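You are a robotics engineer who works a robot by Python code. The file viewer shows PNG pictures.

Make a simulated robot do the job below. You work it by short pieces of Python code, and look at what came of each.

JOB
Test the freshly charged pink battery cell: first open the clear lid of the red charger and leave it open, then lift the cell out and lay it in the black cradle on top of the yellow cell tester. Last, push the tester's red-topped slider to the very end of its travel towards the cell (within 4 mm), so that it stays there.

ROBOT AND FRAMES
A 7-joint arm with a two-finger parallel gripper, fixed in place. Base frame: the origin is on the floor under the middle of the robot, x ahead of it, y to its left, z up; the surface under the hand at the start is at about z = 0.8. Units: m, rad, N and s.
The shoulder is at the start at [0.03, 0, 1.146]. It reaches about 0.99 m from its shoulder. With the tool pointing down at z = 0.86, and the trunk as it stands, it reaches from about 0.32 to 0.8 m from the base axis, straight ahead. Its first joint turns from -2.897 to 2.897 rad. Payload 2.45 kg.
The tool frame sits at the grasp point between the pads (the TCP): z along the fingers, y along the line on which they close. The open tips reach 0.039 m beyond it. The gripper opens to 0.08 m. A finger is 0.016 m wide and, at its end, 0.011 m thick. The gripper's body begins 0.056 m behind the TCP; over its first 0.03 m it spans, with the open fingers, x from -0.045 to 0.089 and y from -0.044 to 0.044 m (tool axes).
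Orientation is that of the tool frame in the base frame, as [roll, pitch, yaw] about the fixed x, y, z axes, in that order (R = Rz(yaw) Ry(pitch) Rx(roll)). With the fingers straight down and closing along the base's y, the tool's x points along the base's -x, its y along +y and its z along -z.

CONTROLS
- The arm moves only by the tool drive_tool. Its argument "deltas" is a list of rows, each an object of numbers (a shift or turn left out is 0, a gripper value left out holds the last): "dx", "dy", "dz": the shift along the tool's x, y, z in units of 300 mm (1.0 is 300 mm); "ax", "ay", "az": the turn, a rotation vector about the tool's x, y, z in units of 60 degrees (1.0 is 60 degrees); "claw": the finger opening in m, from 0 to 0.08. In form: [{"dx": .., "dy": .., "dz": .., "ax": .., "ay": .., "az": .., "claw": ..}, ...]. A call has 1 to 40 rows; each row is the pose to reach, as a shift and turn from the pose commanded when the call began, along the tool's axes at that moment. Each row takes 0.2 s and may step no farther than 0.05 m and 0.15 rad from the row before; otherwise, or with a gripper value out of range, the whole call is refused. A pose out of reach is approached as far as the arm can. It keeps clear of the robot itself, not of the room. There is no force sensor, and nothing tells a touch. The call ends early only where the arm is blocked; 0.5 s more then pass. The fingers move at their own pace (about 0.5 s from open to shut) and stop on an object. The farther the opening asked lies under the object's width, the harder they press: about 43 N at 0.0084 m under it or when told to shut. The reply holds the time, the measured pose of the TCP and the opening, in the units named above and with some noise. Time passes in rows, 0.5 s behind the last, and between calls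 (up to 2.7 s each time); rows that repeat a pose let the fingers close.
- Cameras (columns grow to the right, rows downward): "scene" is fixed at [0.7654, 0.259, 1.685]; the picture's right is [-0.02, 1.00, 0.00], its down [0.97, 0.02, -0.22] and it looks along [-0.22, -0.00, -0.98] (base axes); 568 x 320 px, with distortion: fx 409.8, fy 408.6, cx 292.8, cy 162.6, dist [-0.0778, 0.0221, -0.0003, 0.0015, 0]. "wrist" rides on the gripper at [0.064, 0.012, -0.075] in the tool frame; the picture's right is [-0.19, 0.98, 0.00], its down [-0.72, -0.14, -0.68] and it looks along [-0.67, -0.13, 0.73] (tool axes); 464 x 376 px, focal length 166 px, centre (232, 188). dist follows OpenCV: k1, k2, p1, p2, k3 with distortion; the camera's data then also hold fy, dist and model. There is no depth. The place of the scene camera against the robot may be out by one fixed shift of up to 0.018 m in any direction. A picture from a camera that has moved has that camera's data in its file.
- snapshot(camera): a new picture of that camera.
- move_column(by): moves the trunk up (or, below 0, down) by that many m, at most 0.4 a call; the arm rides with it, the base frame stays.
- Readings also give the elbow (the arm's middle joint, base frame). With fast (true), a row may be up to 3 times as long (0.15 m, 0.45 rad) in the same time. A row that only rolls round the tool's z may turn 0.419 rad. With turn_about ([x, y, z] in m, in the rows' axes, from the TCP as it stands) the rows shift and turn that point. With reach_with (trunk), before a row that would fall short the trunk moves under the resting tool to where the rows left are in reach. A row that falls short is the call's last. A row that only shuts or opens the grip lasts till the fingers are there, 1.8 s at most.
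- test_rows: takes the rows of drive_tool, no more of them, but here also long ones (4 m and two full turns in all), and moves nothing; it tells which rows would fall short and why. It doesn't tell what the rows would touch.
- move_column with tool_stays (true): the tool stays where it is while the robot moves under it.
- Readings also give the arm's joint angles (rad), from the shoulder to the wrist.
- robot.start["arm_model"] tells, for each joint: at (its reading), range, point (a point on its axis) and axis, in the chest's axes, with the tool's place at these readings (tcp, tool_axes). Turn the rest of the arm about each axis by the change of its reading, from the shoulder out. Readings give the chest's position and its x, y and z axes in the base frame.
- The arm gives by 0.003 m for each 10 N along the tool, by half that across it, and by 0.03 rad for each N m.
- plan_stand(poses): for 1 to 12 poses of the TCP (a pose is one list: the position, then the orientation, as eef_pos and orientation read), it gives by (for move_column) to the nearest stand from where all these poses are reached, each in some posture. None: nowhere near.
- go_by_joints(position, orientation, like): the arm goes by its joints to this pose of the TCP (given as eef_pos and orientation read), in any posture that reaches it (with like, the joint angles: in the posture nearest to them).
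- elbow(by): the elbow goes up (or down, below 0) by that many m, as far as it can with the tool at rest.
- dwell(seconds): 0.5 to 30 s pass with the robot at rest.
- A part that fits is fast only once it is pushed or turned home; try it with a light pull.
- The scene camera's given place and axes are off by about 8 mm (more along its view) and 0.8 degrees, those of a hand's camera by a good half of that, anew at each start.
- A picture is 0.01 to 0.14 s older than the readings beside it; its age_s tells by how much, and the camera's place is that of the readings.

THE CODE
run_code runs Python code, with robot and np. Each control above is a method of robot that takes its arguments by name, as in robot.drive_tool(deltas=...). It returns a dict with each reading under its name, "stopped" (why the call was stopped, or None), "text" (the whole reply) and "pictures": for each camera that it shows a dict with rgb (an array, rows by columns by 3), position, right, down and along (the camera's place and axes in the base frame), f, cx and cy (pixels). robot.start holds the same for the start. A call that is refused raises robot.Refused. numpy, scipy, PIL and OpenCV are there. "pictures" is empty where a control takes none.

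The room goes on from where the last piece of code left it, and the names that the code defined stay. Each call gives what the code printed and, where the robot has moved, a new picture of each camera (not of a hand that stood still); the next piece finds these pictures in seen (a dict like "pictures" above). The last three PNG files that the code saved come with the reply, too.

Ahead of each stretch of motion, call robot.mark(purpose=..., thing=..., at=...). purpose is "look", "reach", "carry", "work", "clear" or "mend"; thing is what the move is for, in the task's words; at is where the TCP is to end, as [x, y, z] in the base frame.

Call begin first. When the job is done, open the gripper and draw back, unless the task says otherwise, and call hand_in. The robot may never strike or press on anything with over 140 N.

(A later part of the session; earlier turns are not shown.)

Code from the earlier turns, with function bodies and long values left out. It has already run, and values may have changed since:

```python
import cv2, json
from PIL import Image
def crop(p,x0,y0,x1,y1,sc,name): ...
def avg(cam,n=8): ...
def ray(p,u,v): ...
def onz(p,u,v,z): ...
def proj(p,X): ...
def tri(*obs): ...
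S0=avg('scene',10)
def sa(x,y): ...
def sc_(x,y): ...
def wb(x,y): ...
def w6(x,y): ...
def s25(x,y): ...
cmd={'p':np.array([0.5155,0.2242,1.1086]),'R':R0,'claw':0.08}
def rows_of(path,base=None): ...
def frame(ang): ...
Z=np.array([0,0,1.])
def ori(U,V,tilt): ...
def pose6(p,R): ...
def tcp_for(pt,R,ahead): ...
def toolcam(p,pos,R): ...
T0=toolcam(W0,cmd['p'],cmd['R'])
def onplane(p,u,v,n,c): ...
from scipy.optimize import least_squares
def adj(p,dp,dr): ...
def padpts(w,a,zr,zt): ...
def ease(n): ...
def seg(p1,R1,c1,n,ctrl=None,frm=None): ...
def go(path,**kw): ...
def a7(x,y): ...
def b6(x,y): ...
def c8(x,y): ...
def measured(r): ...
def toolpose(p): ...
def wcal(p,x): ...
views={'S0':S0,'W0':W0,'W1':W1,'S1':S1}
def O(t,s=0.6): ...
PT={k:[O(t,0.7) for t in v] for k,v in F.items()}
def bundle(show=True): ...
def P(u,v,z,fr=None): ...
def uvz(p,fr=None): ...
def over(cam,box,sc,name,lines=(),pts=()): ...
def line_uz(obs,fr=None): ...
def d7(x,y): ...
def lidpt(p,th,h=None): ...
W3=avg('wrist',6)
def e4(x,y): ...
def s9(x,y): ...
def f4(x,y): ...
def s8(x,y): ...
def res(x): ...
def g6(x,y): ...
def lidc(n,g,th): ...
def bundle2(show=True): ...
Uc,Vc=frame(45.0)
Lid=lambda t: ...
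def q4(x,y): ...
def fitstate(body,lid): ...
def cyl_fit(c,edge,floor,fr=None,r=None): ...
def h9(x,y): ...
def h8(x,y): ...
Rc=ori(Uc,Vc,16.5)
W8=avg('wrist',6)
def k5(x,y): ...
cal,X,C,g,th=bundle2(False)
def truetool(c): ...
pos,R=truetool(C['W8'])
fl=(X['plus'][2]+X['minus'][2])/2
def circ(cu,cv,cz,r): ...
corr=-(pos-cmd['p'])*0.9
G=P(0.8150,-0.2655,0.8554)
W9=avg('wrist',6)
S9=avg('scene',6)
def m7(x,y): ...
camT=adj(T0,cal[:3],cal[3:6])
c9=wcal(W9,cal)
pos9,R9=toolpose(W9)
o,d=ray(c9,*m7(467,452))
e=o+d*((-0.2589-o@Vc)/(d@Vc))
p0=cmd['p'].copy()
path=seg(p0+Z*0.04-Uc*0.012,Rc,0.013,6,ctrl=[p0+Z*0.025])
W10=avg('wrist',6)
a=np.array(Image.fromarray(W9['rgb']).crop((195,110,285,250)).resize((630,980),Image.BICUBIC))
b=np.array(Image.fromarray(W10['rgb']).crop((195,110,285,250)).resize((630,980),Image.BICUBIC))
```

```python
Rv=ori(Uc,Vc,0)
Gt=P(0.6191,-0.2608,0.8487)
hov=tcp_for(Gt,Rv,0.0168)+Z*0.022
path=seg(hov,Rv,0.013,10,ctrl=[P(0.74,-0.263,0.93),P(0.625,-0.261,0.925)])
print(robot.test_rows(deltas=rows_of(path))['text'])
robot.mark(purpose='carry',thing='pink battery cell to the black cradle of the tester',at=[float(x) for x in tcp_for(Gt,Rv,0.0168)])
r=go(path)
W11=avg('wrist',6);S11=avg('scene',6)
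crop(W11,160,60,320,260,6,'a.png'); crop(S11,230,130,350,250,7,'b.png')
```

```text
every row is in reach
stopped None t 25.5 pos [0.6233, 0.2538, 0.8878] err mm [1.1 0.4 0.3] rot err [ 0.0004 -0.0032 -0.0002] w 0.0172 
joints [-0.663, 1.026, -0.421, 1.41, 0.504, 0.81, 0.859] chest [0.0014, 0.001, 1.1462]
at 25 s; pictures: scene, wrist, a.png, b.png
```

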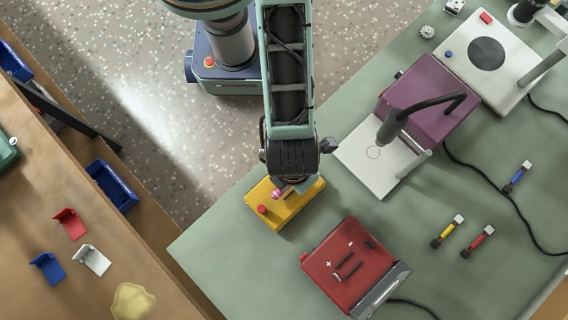

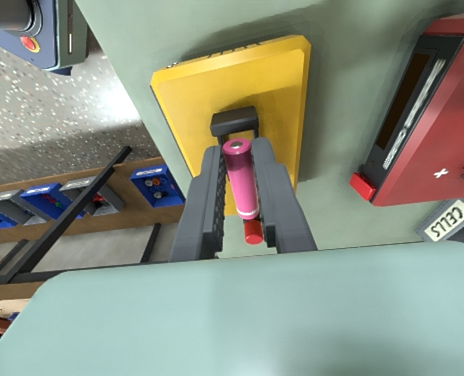

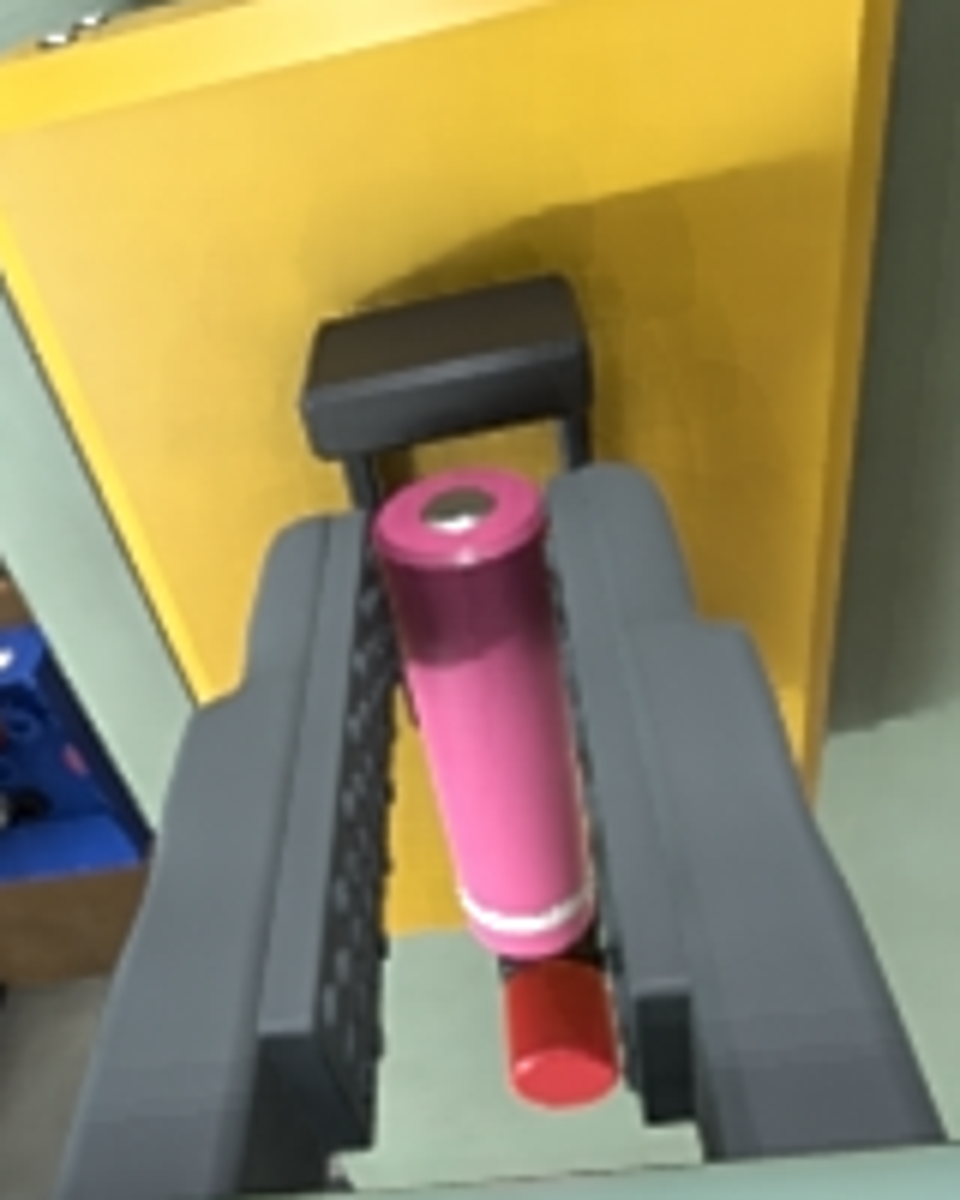

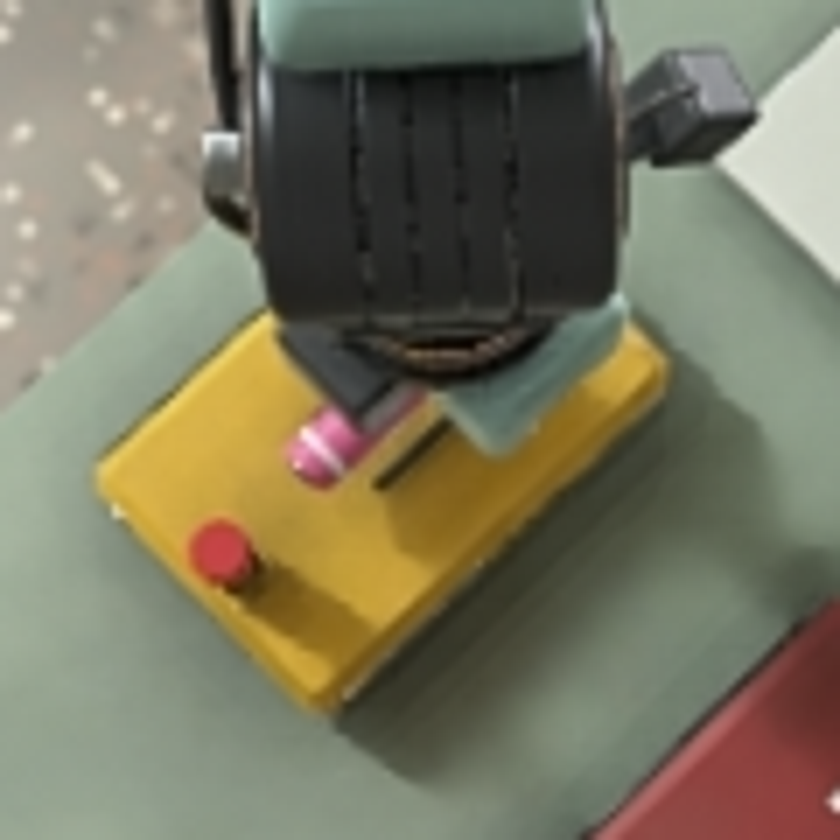

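```python
def n6(x,y): return (160+x/6,60+y/6)
views.update(W11=W11)
PT['slider top']+=[('W11',*n6(565,1076),.5)]
PT['plus']+=[('W11',441.3,173.8,.8)]
PT['rail2 end']+=[('W8',368/8,160+592/8,1)]; PT['rail1 end']+=[('W8',105/8,160+680/8,1),('W11',*n6(418,727),2)]
cal,X,C,g,th=bundle2(False)
for k in ('rail1 st','rail2 st','rail1 end','rail2 end','stop','slider top','plus'): print(k,uvz(X[k]),[round(float(np.linalg.norm(proj(C[v],X[k])[0]-[u_,v_])),1) for v,u_,v_,s in PT[k]])
c=C['W11']; pos,R=truetool(c); print('tool',uvz(pos),'cmd',uvz(cmd['p']))
def res(x):
    u0,u1,v0,v1,zt,zf=x
    ob=[(c,(u0,v1,zt),n6(301,398)),(c,(u1,v1,zt),n6(588,342)),(c,(u0,v0,zt),n6(320,461)),(c,(u1,v0,zt),n6(592,408)),(c,(u0,v1,zf),n6(317,322)),(c,(u1,v1,zf),n6(570,273)),
        (C['W1'],(u1,v1,zt),b6(333,75)[1:]),(C['W1'],(u1,v0,zt),b6(414,182)[1:]),(C['S0'],((u0+u1)/2,(v0+v1)/2,zt),sc_(640,350)[1:]),(C['W0'],((u0+u1)/2,(v0+v1)/2,zt),w6(370,292)[1:])]
    return np.concatenate([proj(cc,P(*p))[0]-uv for cc,p,uv in ob])
o=least_squares(res,[.603,.635,-.25,-.243,.855,.839],x_scale=.01); print('stop',o.x,np.round(o.fun,1)); stop=o.x
for uv in (n6(357,470),n6(572,435)): print('rail',uvz(onz(c,*uv,0.845)))
print('rail heights',[ (uvz(onz(C['W8'],x/8,160+y/8,z))) for x,y,z in [(368,592,0.845),(400,563,0.839),(400,563,0.840),(400,563,0.841)]])
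```

```text
wrist [-0.0077 -0.0049  0.0031  0.0044 -0.0034 -0.0031] scene [-0.0015  0.0033 -0.0002 -0.0102 -0.0123  0.    ] pad [0.0073 0.0599 0.001 ] tips [0.0387 0.0219 0.017  0.0224] cost 34.3671246975905 368
dv ['W0', 'W1', 'W2', 'W3', 'W4', 'W6', 'W7', 'W8', 'W11'] [[ 0.2  0.5  0.3  1.1 -1.   0.6]
 [ 0.6  0.9  0.1 -0.   0.1  0.3]
 [ 0.   0.2 -0.1  0.1  0.   0.6]
 [ 0.1 -0.  -0.2  0.2  0.4 -0.2]
 [ 0.  -0.2 -0.1 -0.3  0.  -0.3]
 [ 0.1 -0.8 -0.  -0.4 -0.5  0.2]
 [-0.3 -1.3  0.6 -1.2  0.4 -0.3]
 [-0.3  0.5  0.   0.3  0.   0.2]
 [-0.2 -0.1 -1.2 -0.   0.8 -0.3]]
lid [44.8723  0.7654  0.8736 -0.3611 -0.2324  0.876   0.8482  0.876   0.8495] [ 0.     29.5607 84.3928]
rail1 st [ 0.6057 -0.255   0.8456] [0.5, 0.1, 0.7]
rail2 st [ 0.6328 -0.2552  0.8454] [0.3, 0.4, 0.7]
rail1 end [ 0.6059 -0.302   0.8453] [0.1, 0.1, 1.1, 0.2, 1.5]
rail2 end [ 0.6329 -0.3022  0.8452] [0.2, 0.2, 0.4, 0.2]
stop [ 0.6186 -0.2464  0.8542] [0.1, 0.1]
slider top [ 0.619  -0.3496  0.8793] [0.2, 0.5, 0.1]
plus [ 0.7883 -0.3285  0.8461] [0.2, 0.4, 0.1, 0.1, 0.3, 0.0, 0.4]
tool [ 0.6188 -0.2596  0.8889] cmd [ 0.6191 -0.2608  0.8875]
stop [ 0.6045  0.6343 -0.2506 -0.2434  0.8607  0.84  ] [-0.1 -0.4  0.7 -0.5 -0.2 -0.   1.   0.2  0.   0.2  0.2 -0.2 -0.6  0.9
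 -0.6  0.1 -0.  -0.1  0.6  1.8]
rail [ 0.6055 -0.2598  0.845 ]
rail [ 0.6322 -0.2604  0.845 ]
rail heights [array([ 0.6325, -0.3025,  0.845 ]), array([ 0.631 , -0.3046,  0.839 ]), array([ 0.6322, -0.3039,  0.84  ]), array([ 0.6333, -0.3032,  0.841 ])]
at 25 s; pictures: none, as the robot has not moved
```

```python
pl=P(0.6194,-0.2620,0.8652)
path=seg(pl,Rv,0.013,6)
robot.mark(purpose='carry',thing='pink battery cell into the black cradle of the tester',at=[float(x) for x in pl])
r=go(path)
W12=avg('wrist',6)
c=wcal(W12,cal); pos,R=toolpose(W12); print(uvz(pos))
u0,u1,v0,v1,zt_,zf=stop
SL=[[P(u0,v1,zt_),P(u1,v1,zt_),P(u1,v0,zt_),P(u0,v0,zt_),P(u0,v1,zt_),P(u0,v1,zf),P(u1,v1,zf),P(u1,v1,zt_)]]
over(c,(170,80,310,260),6,'a.png',SL+[circ(0.6193,-0.254,0.849,0.009),circ(0.6193,-0.317,0.849,0.009)],[X['slider top'],X['rail1 end']])
```

```text
stopped None t 26.8 pos [0.6231, 0.2538, 0.8667] err mm [-0.1  1.1  1.5] rot err [ 0.004  -0.004  -0.0012] w 0.0172 
joints [-0.653, 1.061, -0.407, 1.398, 0.513, 0.784, 0.855] chest [0.0012, 0.001, 1.1462]
[ 0.6199 -0.2611  0.8676]
at 27 s; pictures: scene, wrist, a.png
```

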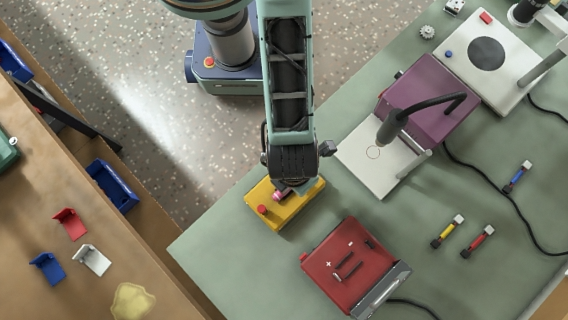

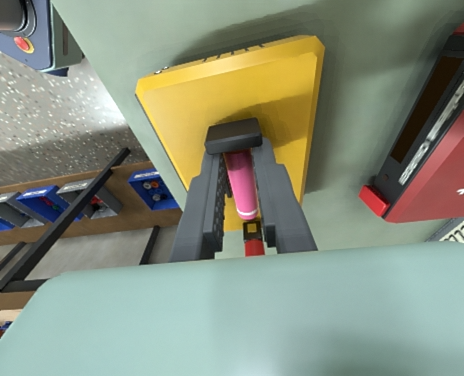

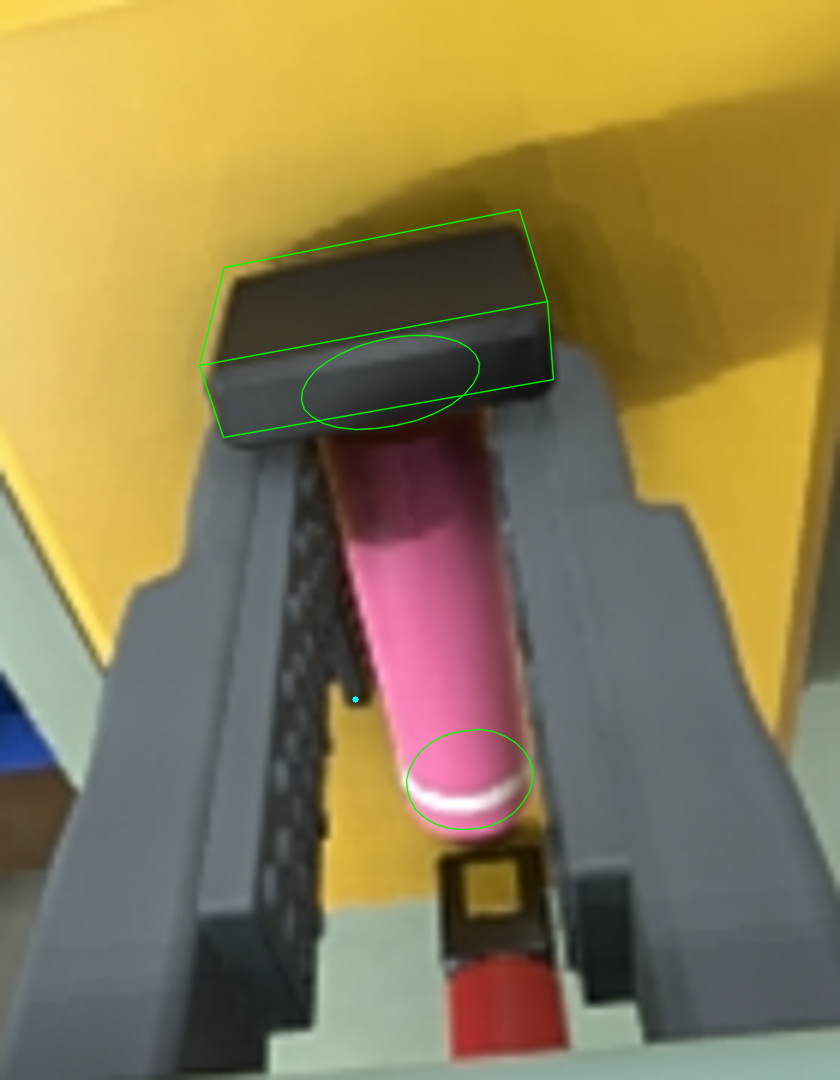

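```python
p0=cmd['p'].copy()
path=[(p0,Rv,0.024),(p0+Z*0.001,Rv,0.024),(p0+Z*0.002,Rv,0.024),(p0+Z*0.008,Rv,0.024),(p0+Z*0.02-Vc*0.001,Rv,0.024),(p0+Z*0.034-Vc*0.006,Rv,0.024),(p0+Z*0.044-Vc*0.016,Rv,0.024)]
robot.mark(purpose='clear',thing='pink battery cell in the cradle',at=[float(x) for x in path[-1][0]])
r=go(path)
W13=avg('wrist',6);S13=avg('scene',6)
c=wcal(W13,cal)
over(c,(160,60,320,250),6,'a.png',SL,[X['slider top'],X['rail1 end']]); crop(S13,230,130,350,250,7,'b.png')
```

```text
stopped None t 29.1 pos [0.6357, 0.2411, 0.9086] err mm [ 1.1 -0.3 -0.6] rot err [ 0.0054 -0.0025 -0.0012] w 0.0241 
joints [-0.637, 1.002, -0.426, 1.389, 0.485, 0.848, 0.85] chest [0.0015, 0.0008, 1.1462]
at 29 s; pictures: scene, wrist, a.png, b.png
```

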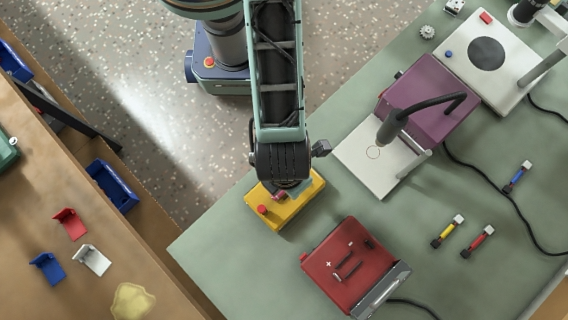

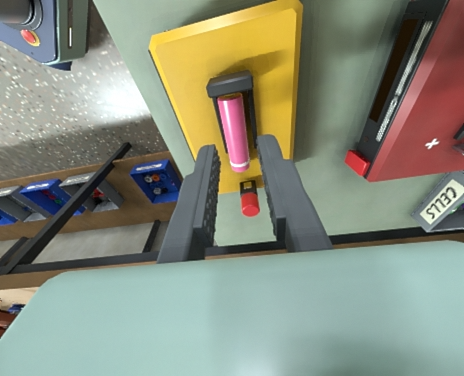

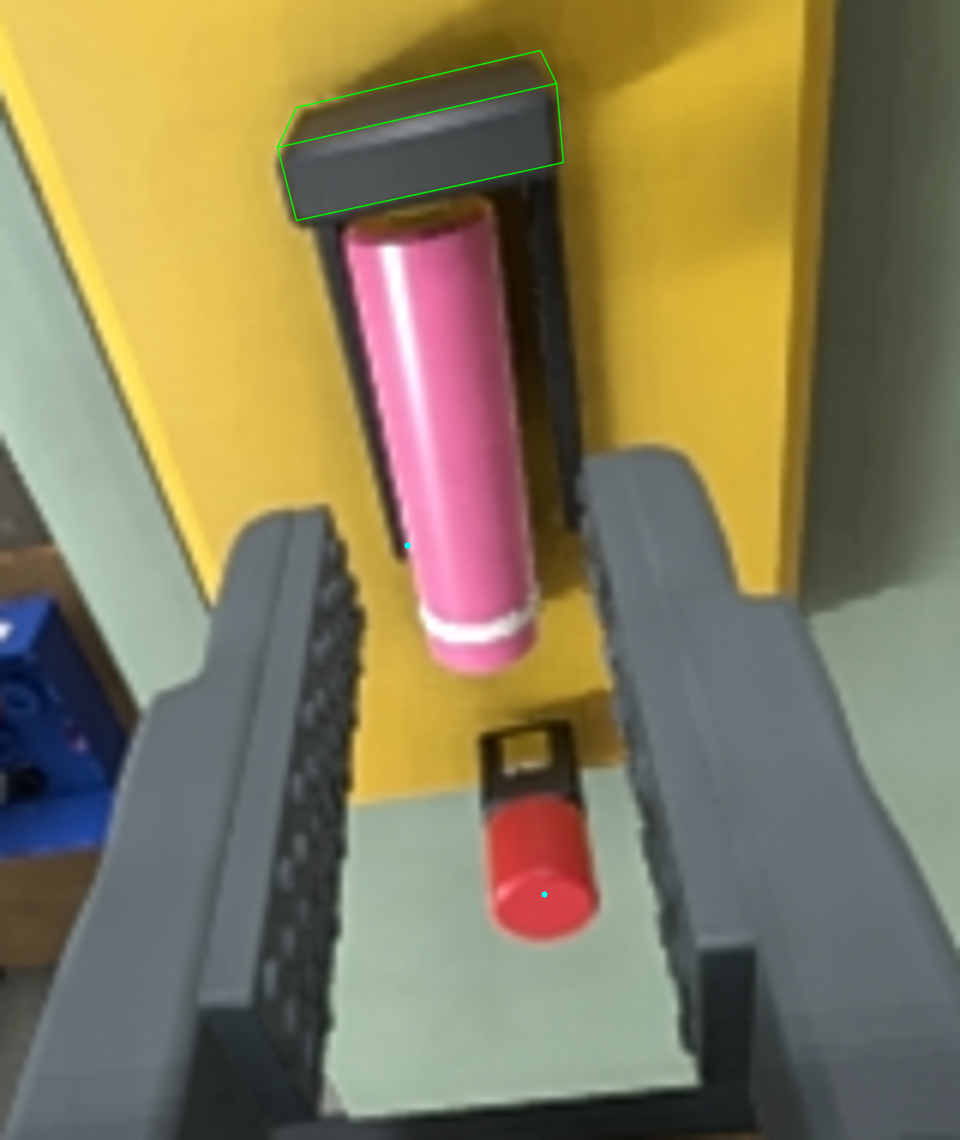

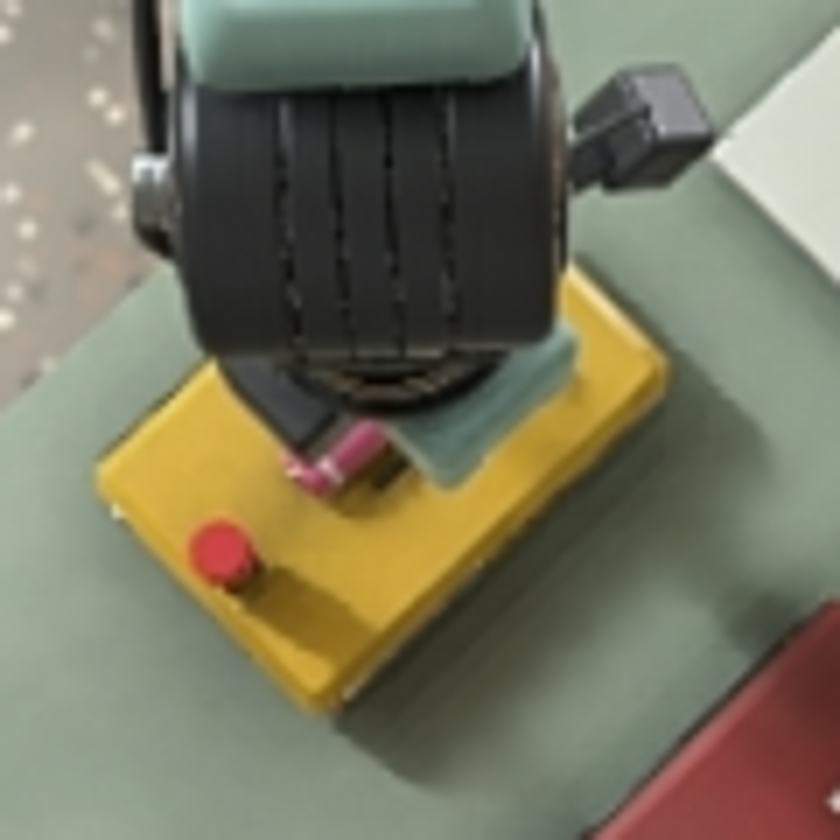

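```python
print('slider face',uvz(onz(c,160+525/6,60+727/6,0.840)),'cell end',uvz(onz(c,160+482/6,60+673/6,0.858)), 'knob dia',np.linalg.norm(onz(c,160+490/6,60+908/6,0.879)-onz(c,160+599/6,60+900/6,0.879)))
pb=P(0.6191,-0.3745,0.878)
path=seg(pb,Rv,0.002,10,ctrl=[P(0.6192,-0.33,0.925),P(0.6191,-0.385,0.935),P(0.6191,-0.378,0.91)])
for p,R,cw in path: print(uvz(p))
robot.mark(purpose='reach',thing="tester's red-topped slider",at=[float(x) for x in pb])
r=go(path)
W14=avg('wrist',6);S14=avg('scene',6)
crop(W14,140,0,320,220,5,'a.png'); crop(S14,220,130,350,260,7,'b.png')
```

```text
slider face [ 0.619  -0.3477  0.84  ] cell end [ 0.6146 -0.3194  0.858 ] knob dia 0.017913614264773847
[ 0.6194 -0.2831  0.9107]
[ 0.6193 -0.2978  0.9148]
[ 0.6193 -0.3196  0.9198]
[ 0.6192 -0.3431  0.9229]
[ 0.6191 -0.3622  0.9211]
[ 0.6191 -0.3729  0.9134]
[ 0.6191 -0.3762  0.9017]
[ 0.6191 -0.3758  0.8897]
[ 0.6191 -0.3749  0.8811]
[ 0.6191 -0.3745  0.878 ]
stopped None t 31.4 pos [0.7018, 0.174, 0.8776] err mm [-0.8  1.  -0.4] rot err [-0.0068 -0.0017 -0.0022] w 0.0021 
joints [-0.476, 1.154, -0.429, 1.155, 0.489, 0.929, 0.771] chest [0.0009, 0.0009, 1.1456]
at 31 s; pictures: scene, wrist, a.png, b.png
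```

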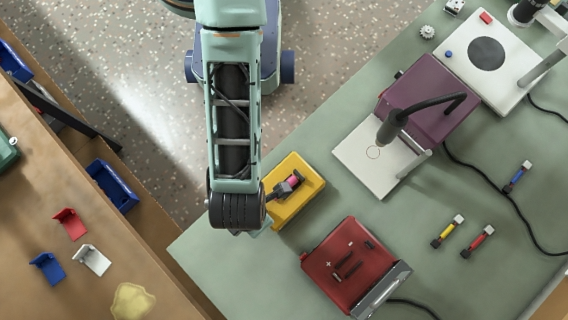

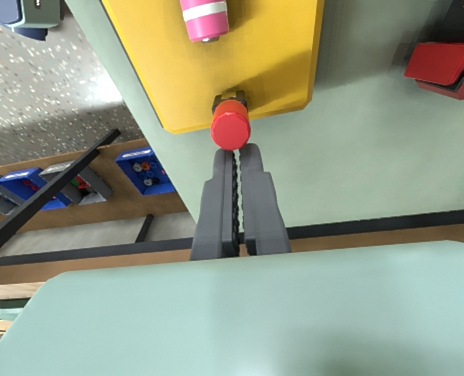

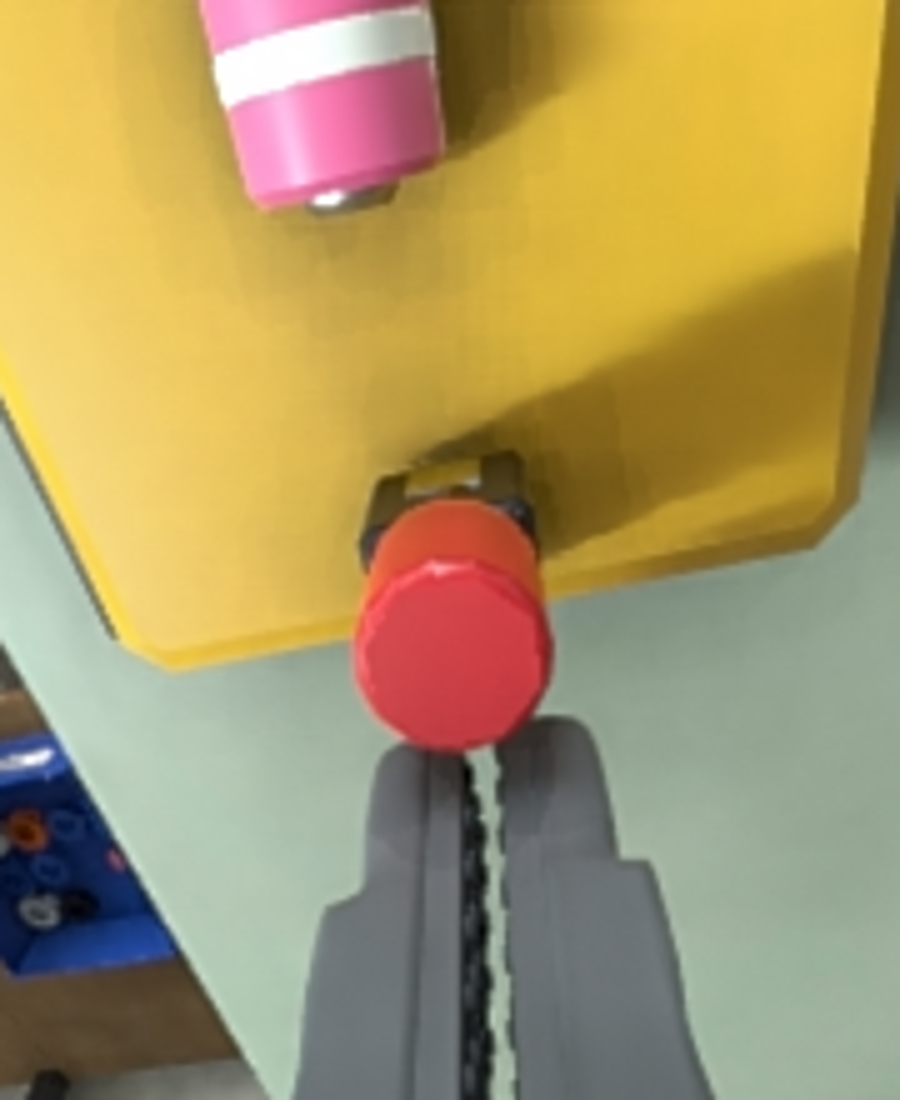

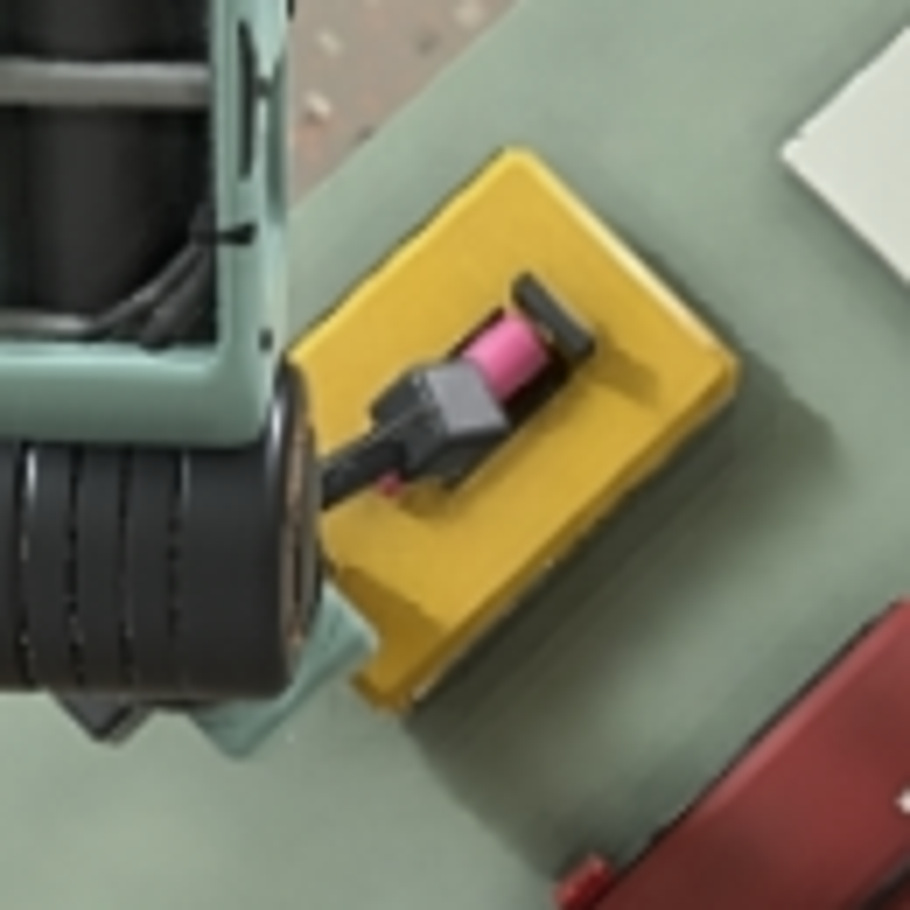

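```python
def p5(x,y): return (140+x/5,y/5)
c=wcal(W14,cal)
print('knob',uvz(onz(c,*p5(453,655),0.879)),'face',uvz(onz(c,*p5(447,464),0.8405)),'nub',uvz(onz(c,*p5(355,208),0.849)),'corner',uvz(onz(c,*p5(836,500),0.84)))
pp=P(0.6191,-0.3425,0.878)
path=seg(pp,Rv,0.002,9)
robot.mark(purpose='work',thing="push the tester's red-topped slider towards the cell",at=[float(x) for x in P(0.6191,-0.337,0.878)])
r=go(path)
W15=avg('wrist',6);S15=avg('scene',6)
crop(W15,140,0,320,220,5,'a.png'); crop(S15,220,130,350,260,7,'b.png')
def shift(A,B,box):
    x0,y0,x1,y1=box; f=lambda p:cv2.GaussianBlur(p['rgb'][y0:y1,x0:x1].astype(np.float32)@np.array([1,0,-1],np.float32),(3,3),0.6)
    M=np.eye(2,3,dtype=np.float32); cc,M=cv2.findTransformECC(f(A),f(B),M,cv2.MOTION_TRANSLATION,(3,100,1e-6),None,1); return round(cc,3),M[:,2]
print('tester corner shift px',shift(S0,S15,(314,172,332,194)))
```

```text
knob [ 0.6186 -0.349   0.879 ] face [ 0.6186 -0.3432  0.8405] nub [ 0.6152 -0.3191  0.849 ] corner [ 0.6641 -0.356   0.84  ]
stopped None t 33.8 pos [0.679, 0.1954, 0.8789] err mm [-1.  -0.2  0.9] rot err [ 0.0054 -0.004   0.0008] w 0.0012 
joints [-0.522, 1.112, -0.419, 1.244, 0.497, 0.881, 0.784] chest [0.0008, 0.001, 1.1456]
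tester corner shift px (1.0, array([-0.029 , -0.0398], dtype=float32))
at 34 s; pictures: scene, wrist, a.png, b.png
```

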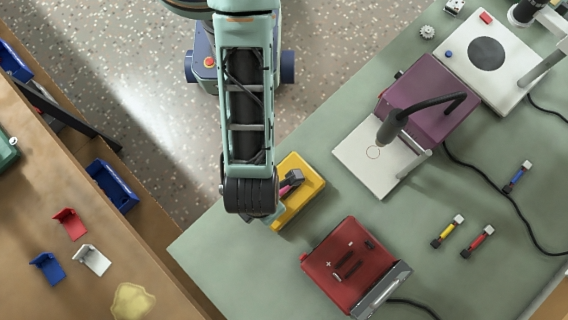

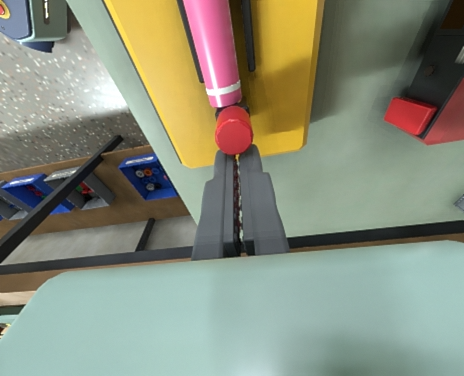

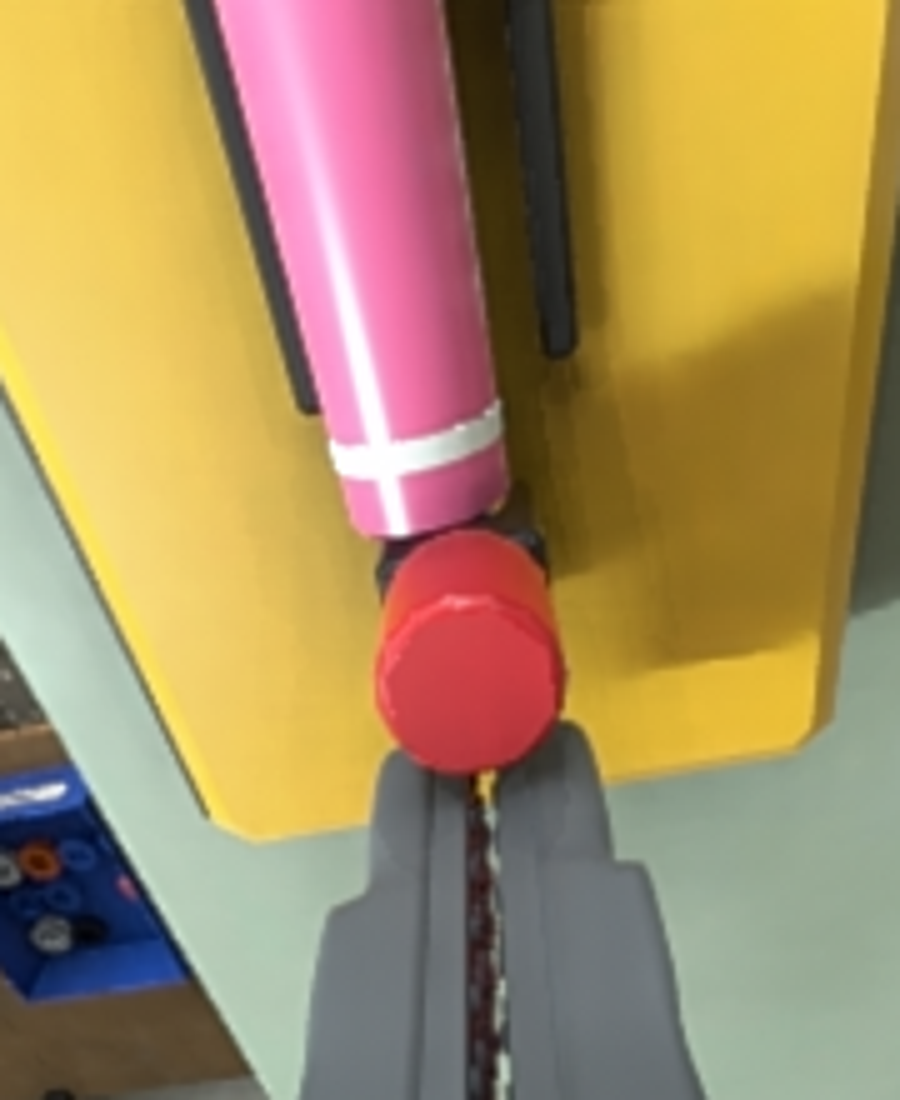

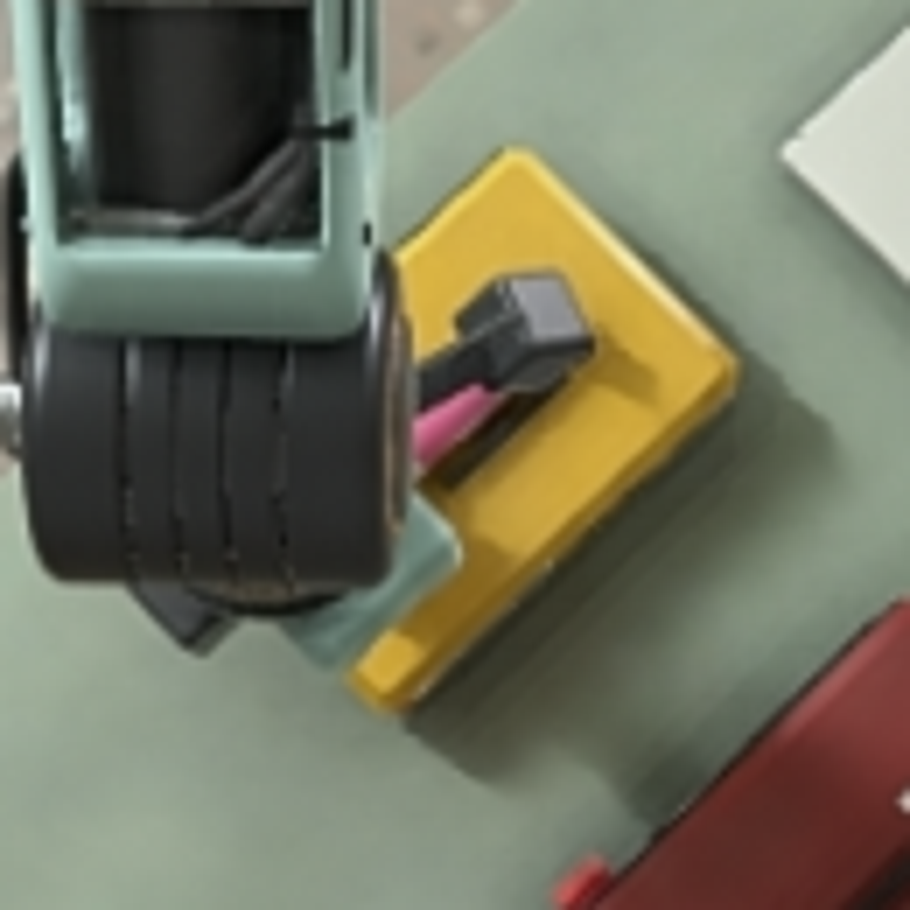

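```python
c=wcal(W15,cal); pos,R=toolpose(W15); print('tool',uvz(pos))
print('knob',uvz(onz(c,*p5(470,685),0.879)),'rail ends',uvz(onz(c,*p5(560,350),0.845)),uvz(onz(c,*p5(308,408),0.845)),'corner',uvz(onz(c,*p5(812,728),0.84)),'band',uvz(onz(c,*p5(420,453),0.858)))
c=wcal(W14,cal); print('before: band',uvz(onz(c,*p5(330,52),0.858)),'tool',uvz(toolpose(W14)[0]))
crop(W15,205,80,265,165,12,'a.png')
```

```text
tool [ 0.6183 -0.3417  0.8786]
knob [ 0.6195 -0.3215  0.879 ] rail ends [ 0.6329 -0.303   0.845 ] [ 0.6053 -0.3029  0.845 ] corner [ 0.6647 -0.3567  0.84  ] band [ 0.6174 -0.3067  0.858 ]
before: band [ 0.6167 -0.31    0.858 ] tool [ 0.6184 -0.3727  0.878 ]
at 34 s; pictures: a.png
```

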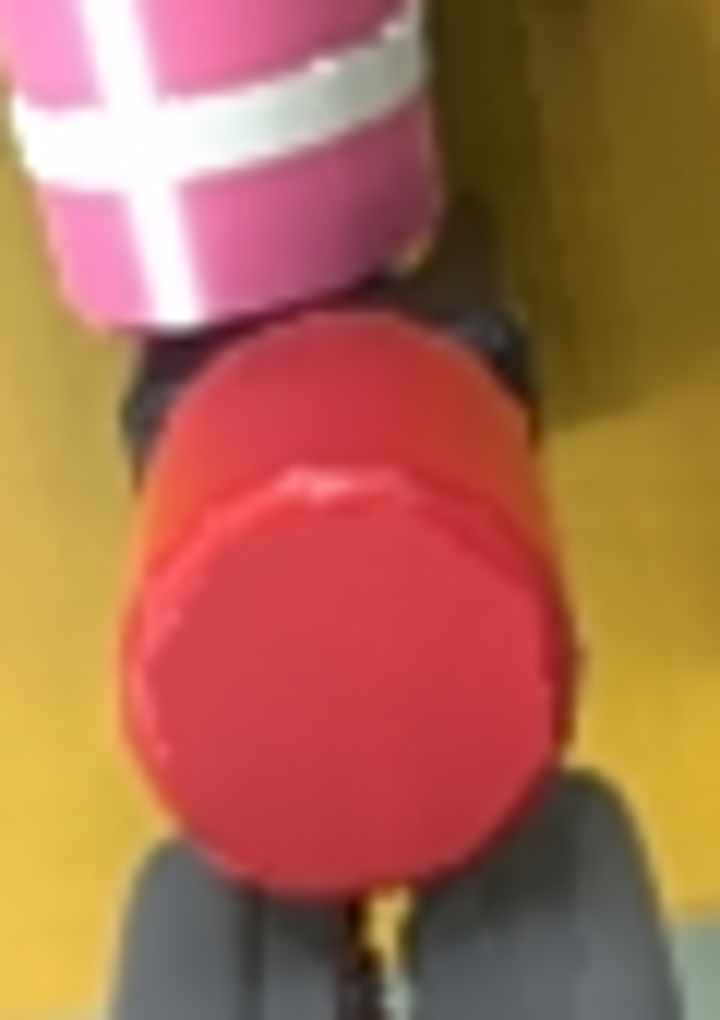

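```python
pp=P(0.6191,-0.3385,0.878)
path=seg(pp,Rv,0.002,4)
robot.mark(purpose='work',thing="push the tester's red-topped slider to the end of its travel",at=[float(x) for x in pp])
r=go(path)
W16=avg('wrist',6);S16=avg('scene',6)
crop(W16,140,0,320,220,5,'a.png'); crop(S16,220,130,350,260,7,'b.png')
print('tester corner shift px',shift(S0,S16,(314,172,332,194)),shift(S0,S16,(286,146,304,162)))
print(uvz(toolpose(W16)[0]))
```

```text
stopped None t 34.7 pos [0.6781, 0.1984, 0.8779] err mm [ 1.  -0.  -0.1] rot err [ 0.0054 -0.004  -0.0032] w 0.0012 
joints [-0.529, 1.11, -0.419, 1.251, 0.497, 0.876, 0.787] chest [0.0009, 0.0009, 1.1456]
tester corner shift px (1.0, array([-0.0038, -0.0672], dtype=float32)) (1.0, array([ 0.063 , -0.0242], dtype=float32))
[ 0.6184 -0.3381  0.8789]
at 35 s; pictures: scene, wrist, a.png, b.png
```

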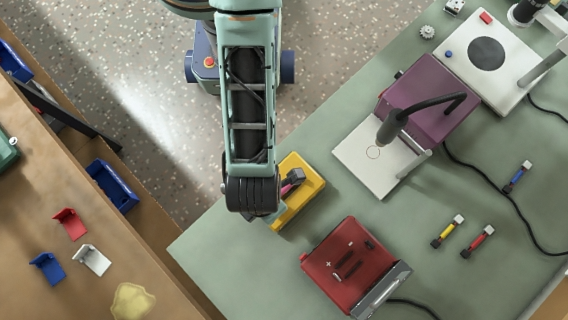

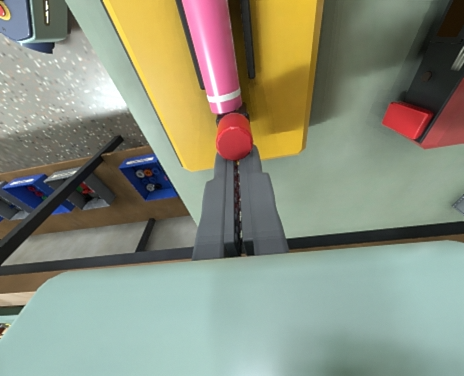

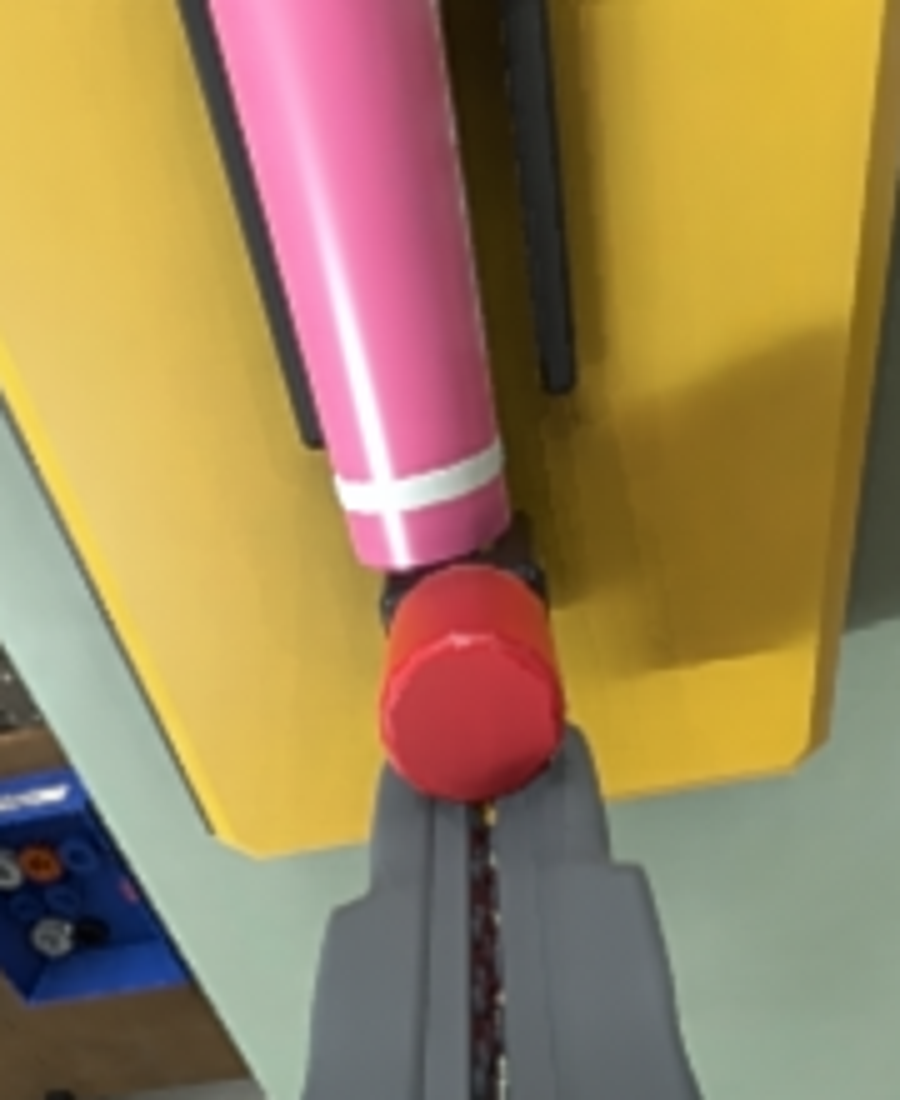

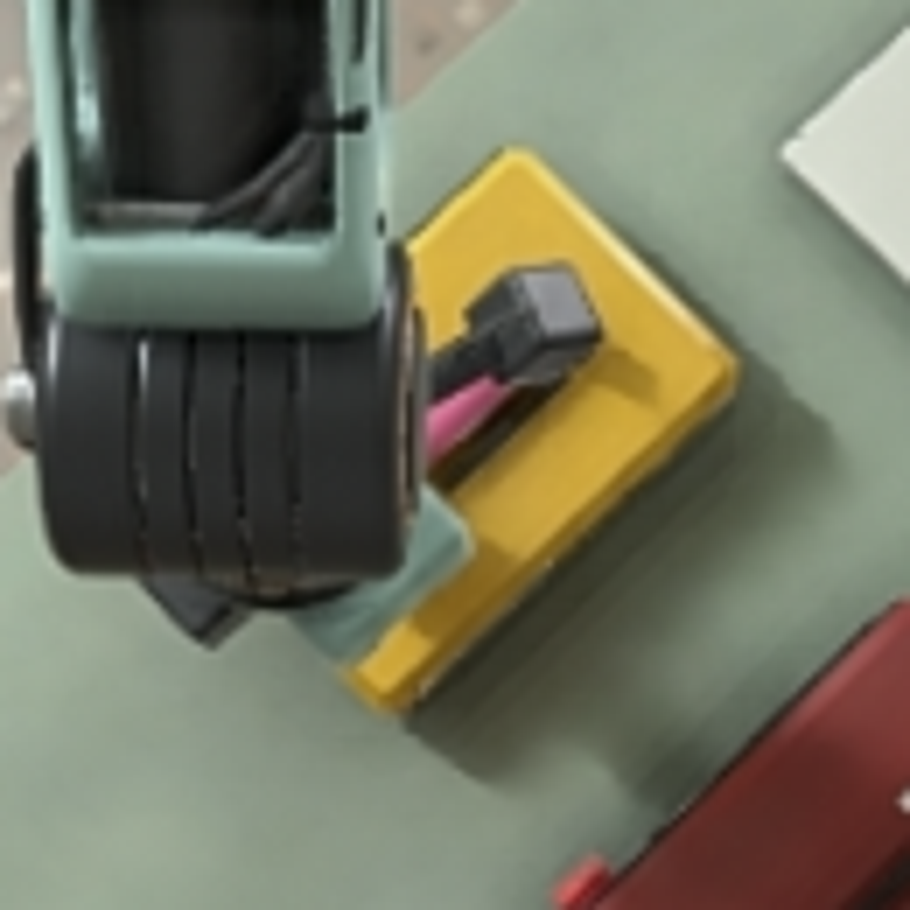

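```python
c=wcal(W16,cal)
print('knob',uvz(onz(c,*p5(473,716),0.879)),'rail ends',uvz(onz(c,*p5(558,386),0.845)),'band',uvz(onz(c,*p5(420,490),0.858)))
pe=P(0.565,-0.30,1.01)
path=seg(pe,Rv,0.002,11,ctrl=[P(0.619,-0.36,0.90),P(0.615,-0.345,0.98)])
path=[(p,R,0.08 if p[2]>0.915 else 0.002) for p,R,_ in path]
robot.mark(purpose='clear',thing="tester's red-topped slider",at=[float(x) for x in pe])
r=go(path)
W17=avg('wrist',8);S17=avg('scene',8)
crop(W17,200,40,360,200,6,'a.png'); crop(S17,230,135,430,320,5.5,'b.png')
```

```text
knob [ 0.6192 -0.3212  0.879 ] rail ends [ 0.6324 -0.3026  0.845 ] band [ 0.6168 -0.3064  0.858 ]
stopped None t 37.5 pos [0.6119, 0.1875, 1.0106] err mm [0.3 0.1 0.6] rot err [-0.004  -0.0017  0.0008] w 0.0797 
joints [-0.644, 0.78, -0.501, 1.545, 0.431, 0.929, 0.791] chest [0.0009, 0.001, 1.1461]
at 38 s; pictures: scene, wrist, a.png, b.png
```

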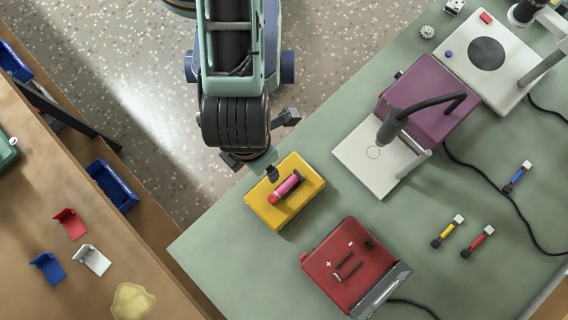

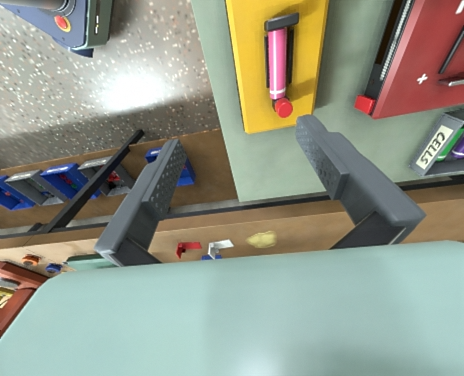

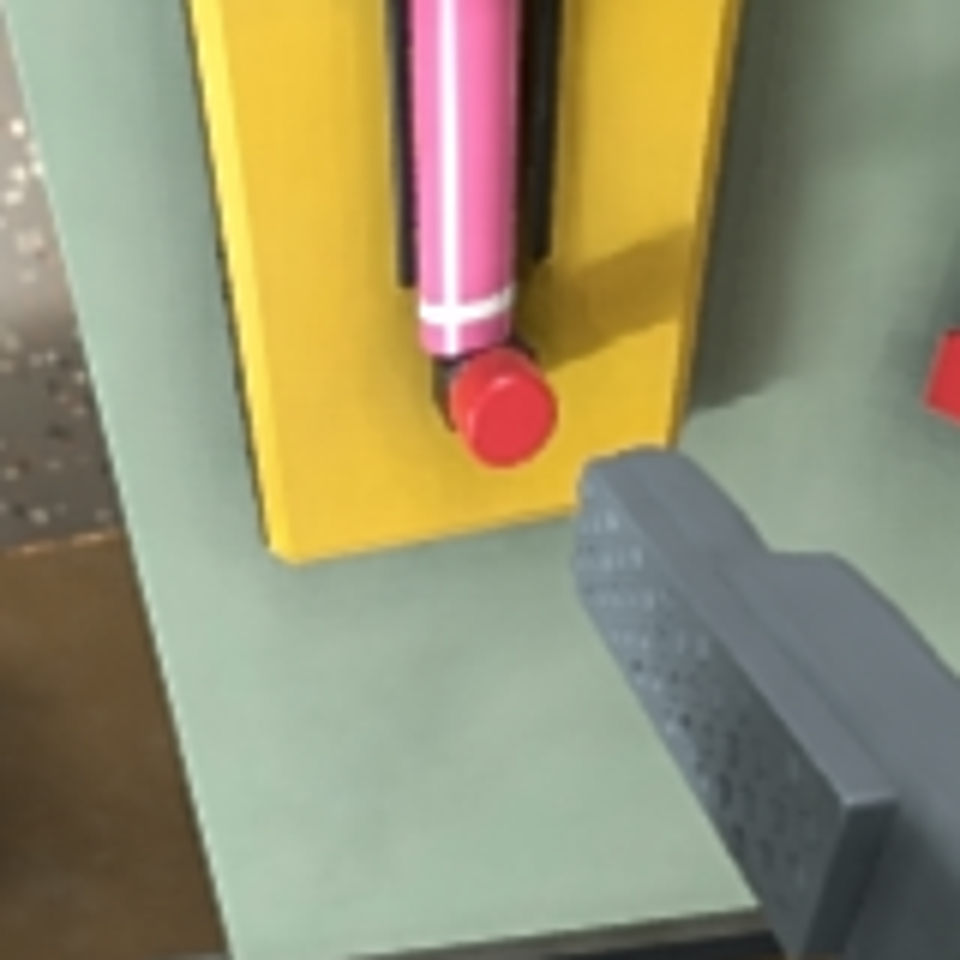

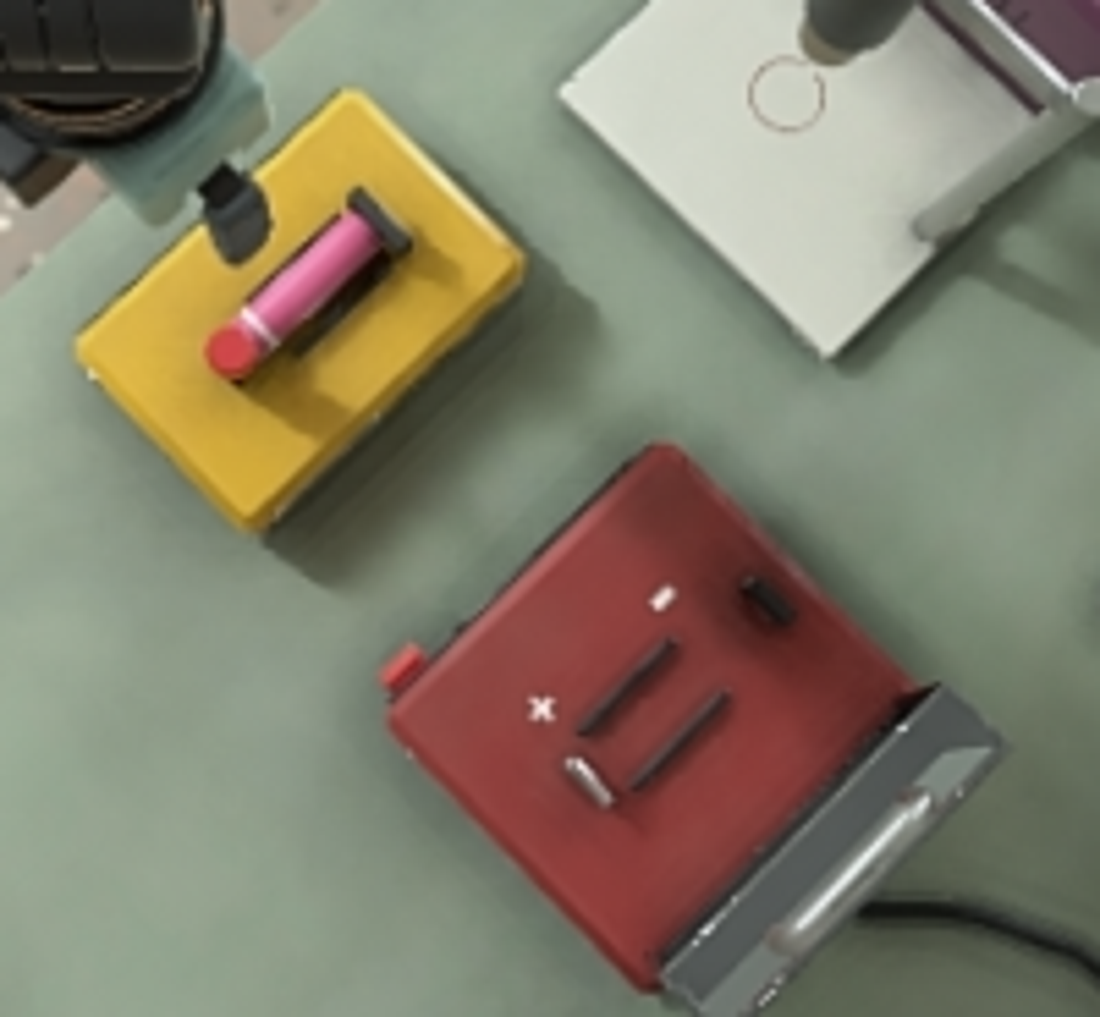

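```python
c=wcal(W17,cal)
print('knob now',uvz(onz(c,200+512/6,40+416/6,0.879)),uvz(onz(C['S0'],230+229/5.5,135+351/5.5,0.879)),'start',uvz(X['slider top']))
crop(W17,245,0,320,130,8,'a.png')
a=S0['rgb'].astype(float);b=S17['rgb'].astype(float);b*=a.mean()/b.mean()
Image.fromarray(np.clip(np.abs(a-b)*3,0,255).astype(np.uint8)).resize((1136,640)).save('b.png')
crop(W3,140,130,215,215,8,'c.png')
print('charger',shift(S0,S17,(294,246,312,272)),'tester',shift(S0,S17,(314,172,332,194)))
print(uvz(onz(C['W3'],*e4(252,762),0.826)),uvz(onz(c,365,104,0.826)))
```

```text
knob now [ 0.6198 -0.3214  0.879 ] [ 0.6189 -0.3218  0.879 ] start [ 0.619  -0.3496  0.8793]
charger (0.951, array([0.2173, 0.4717], dtype=float32)) tester (1.0, array([ 0.0012, -0.0231], dtype=float32))
[ 0.7419 -0.355   0.826 ] [ 0.7444 -0.3558  0.826 ]
at 38 s; pictures: a.png, b.png, c.png
```

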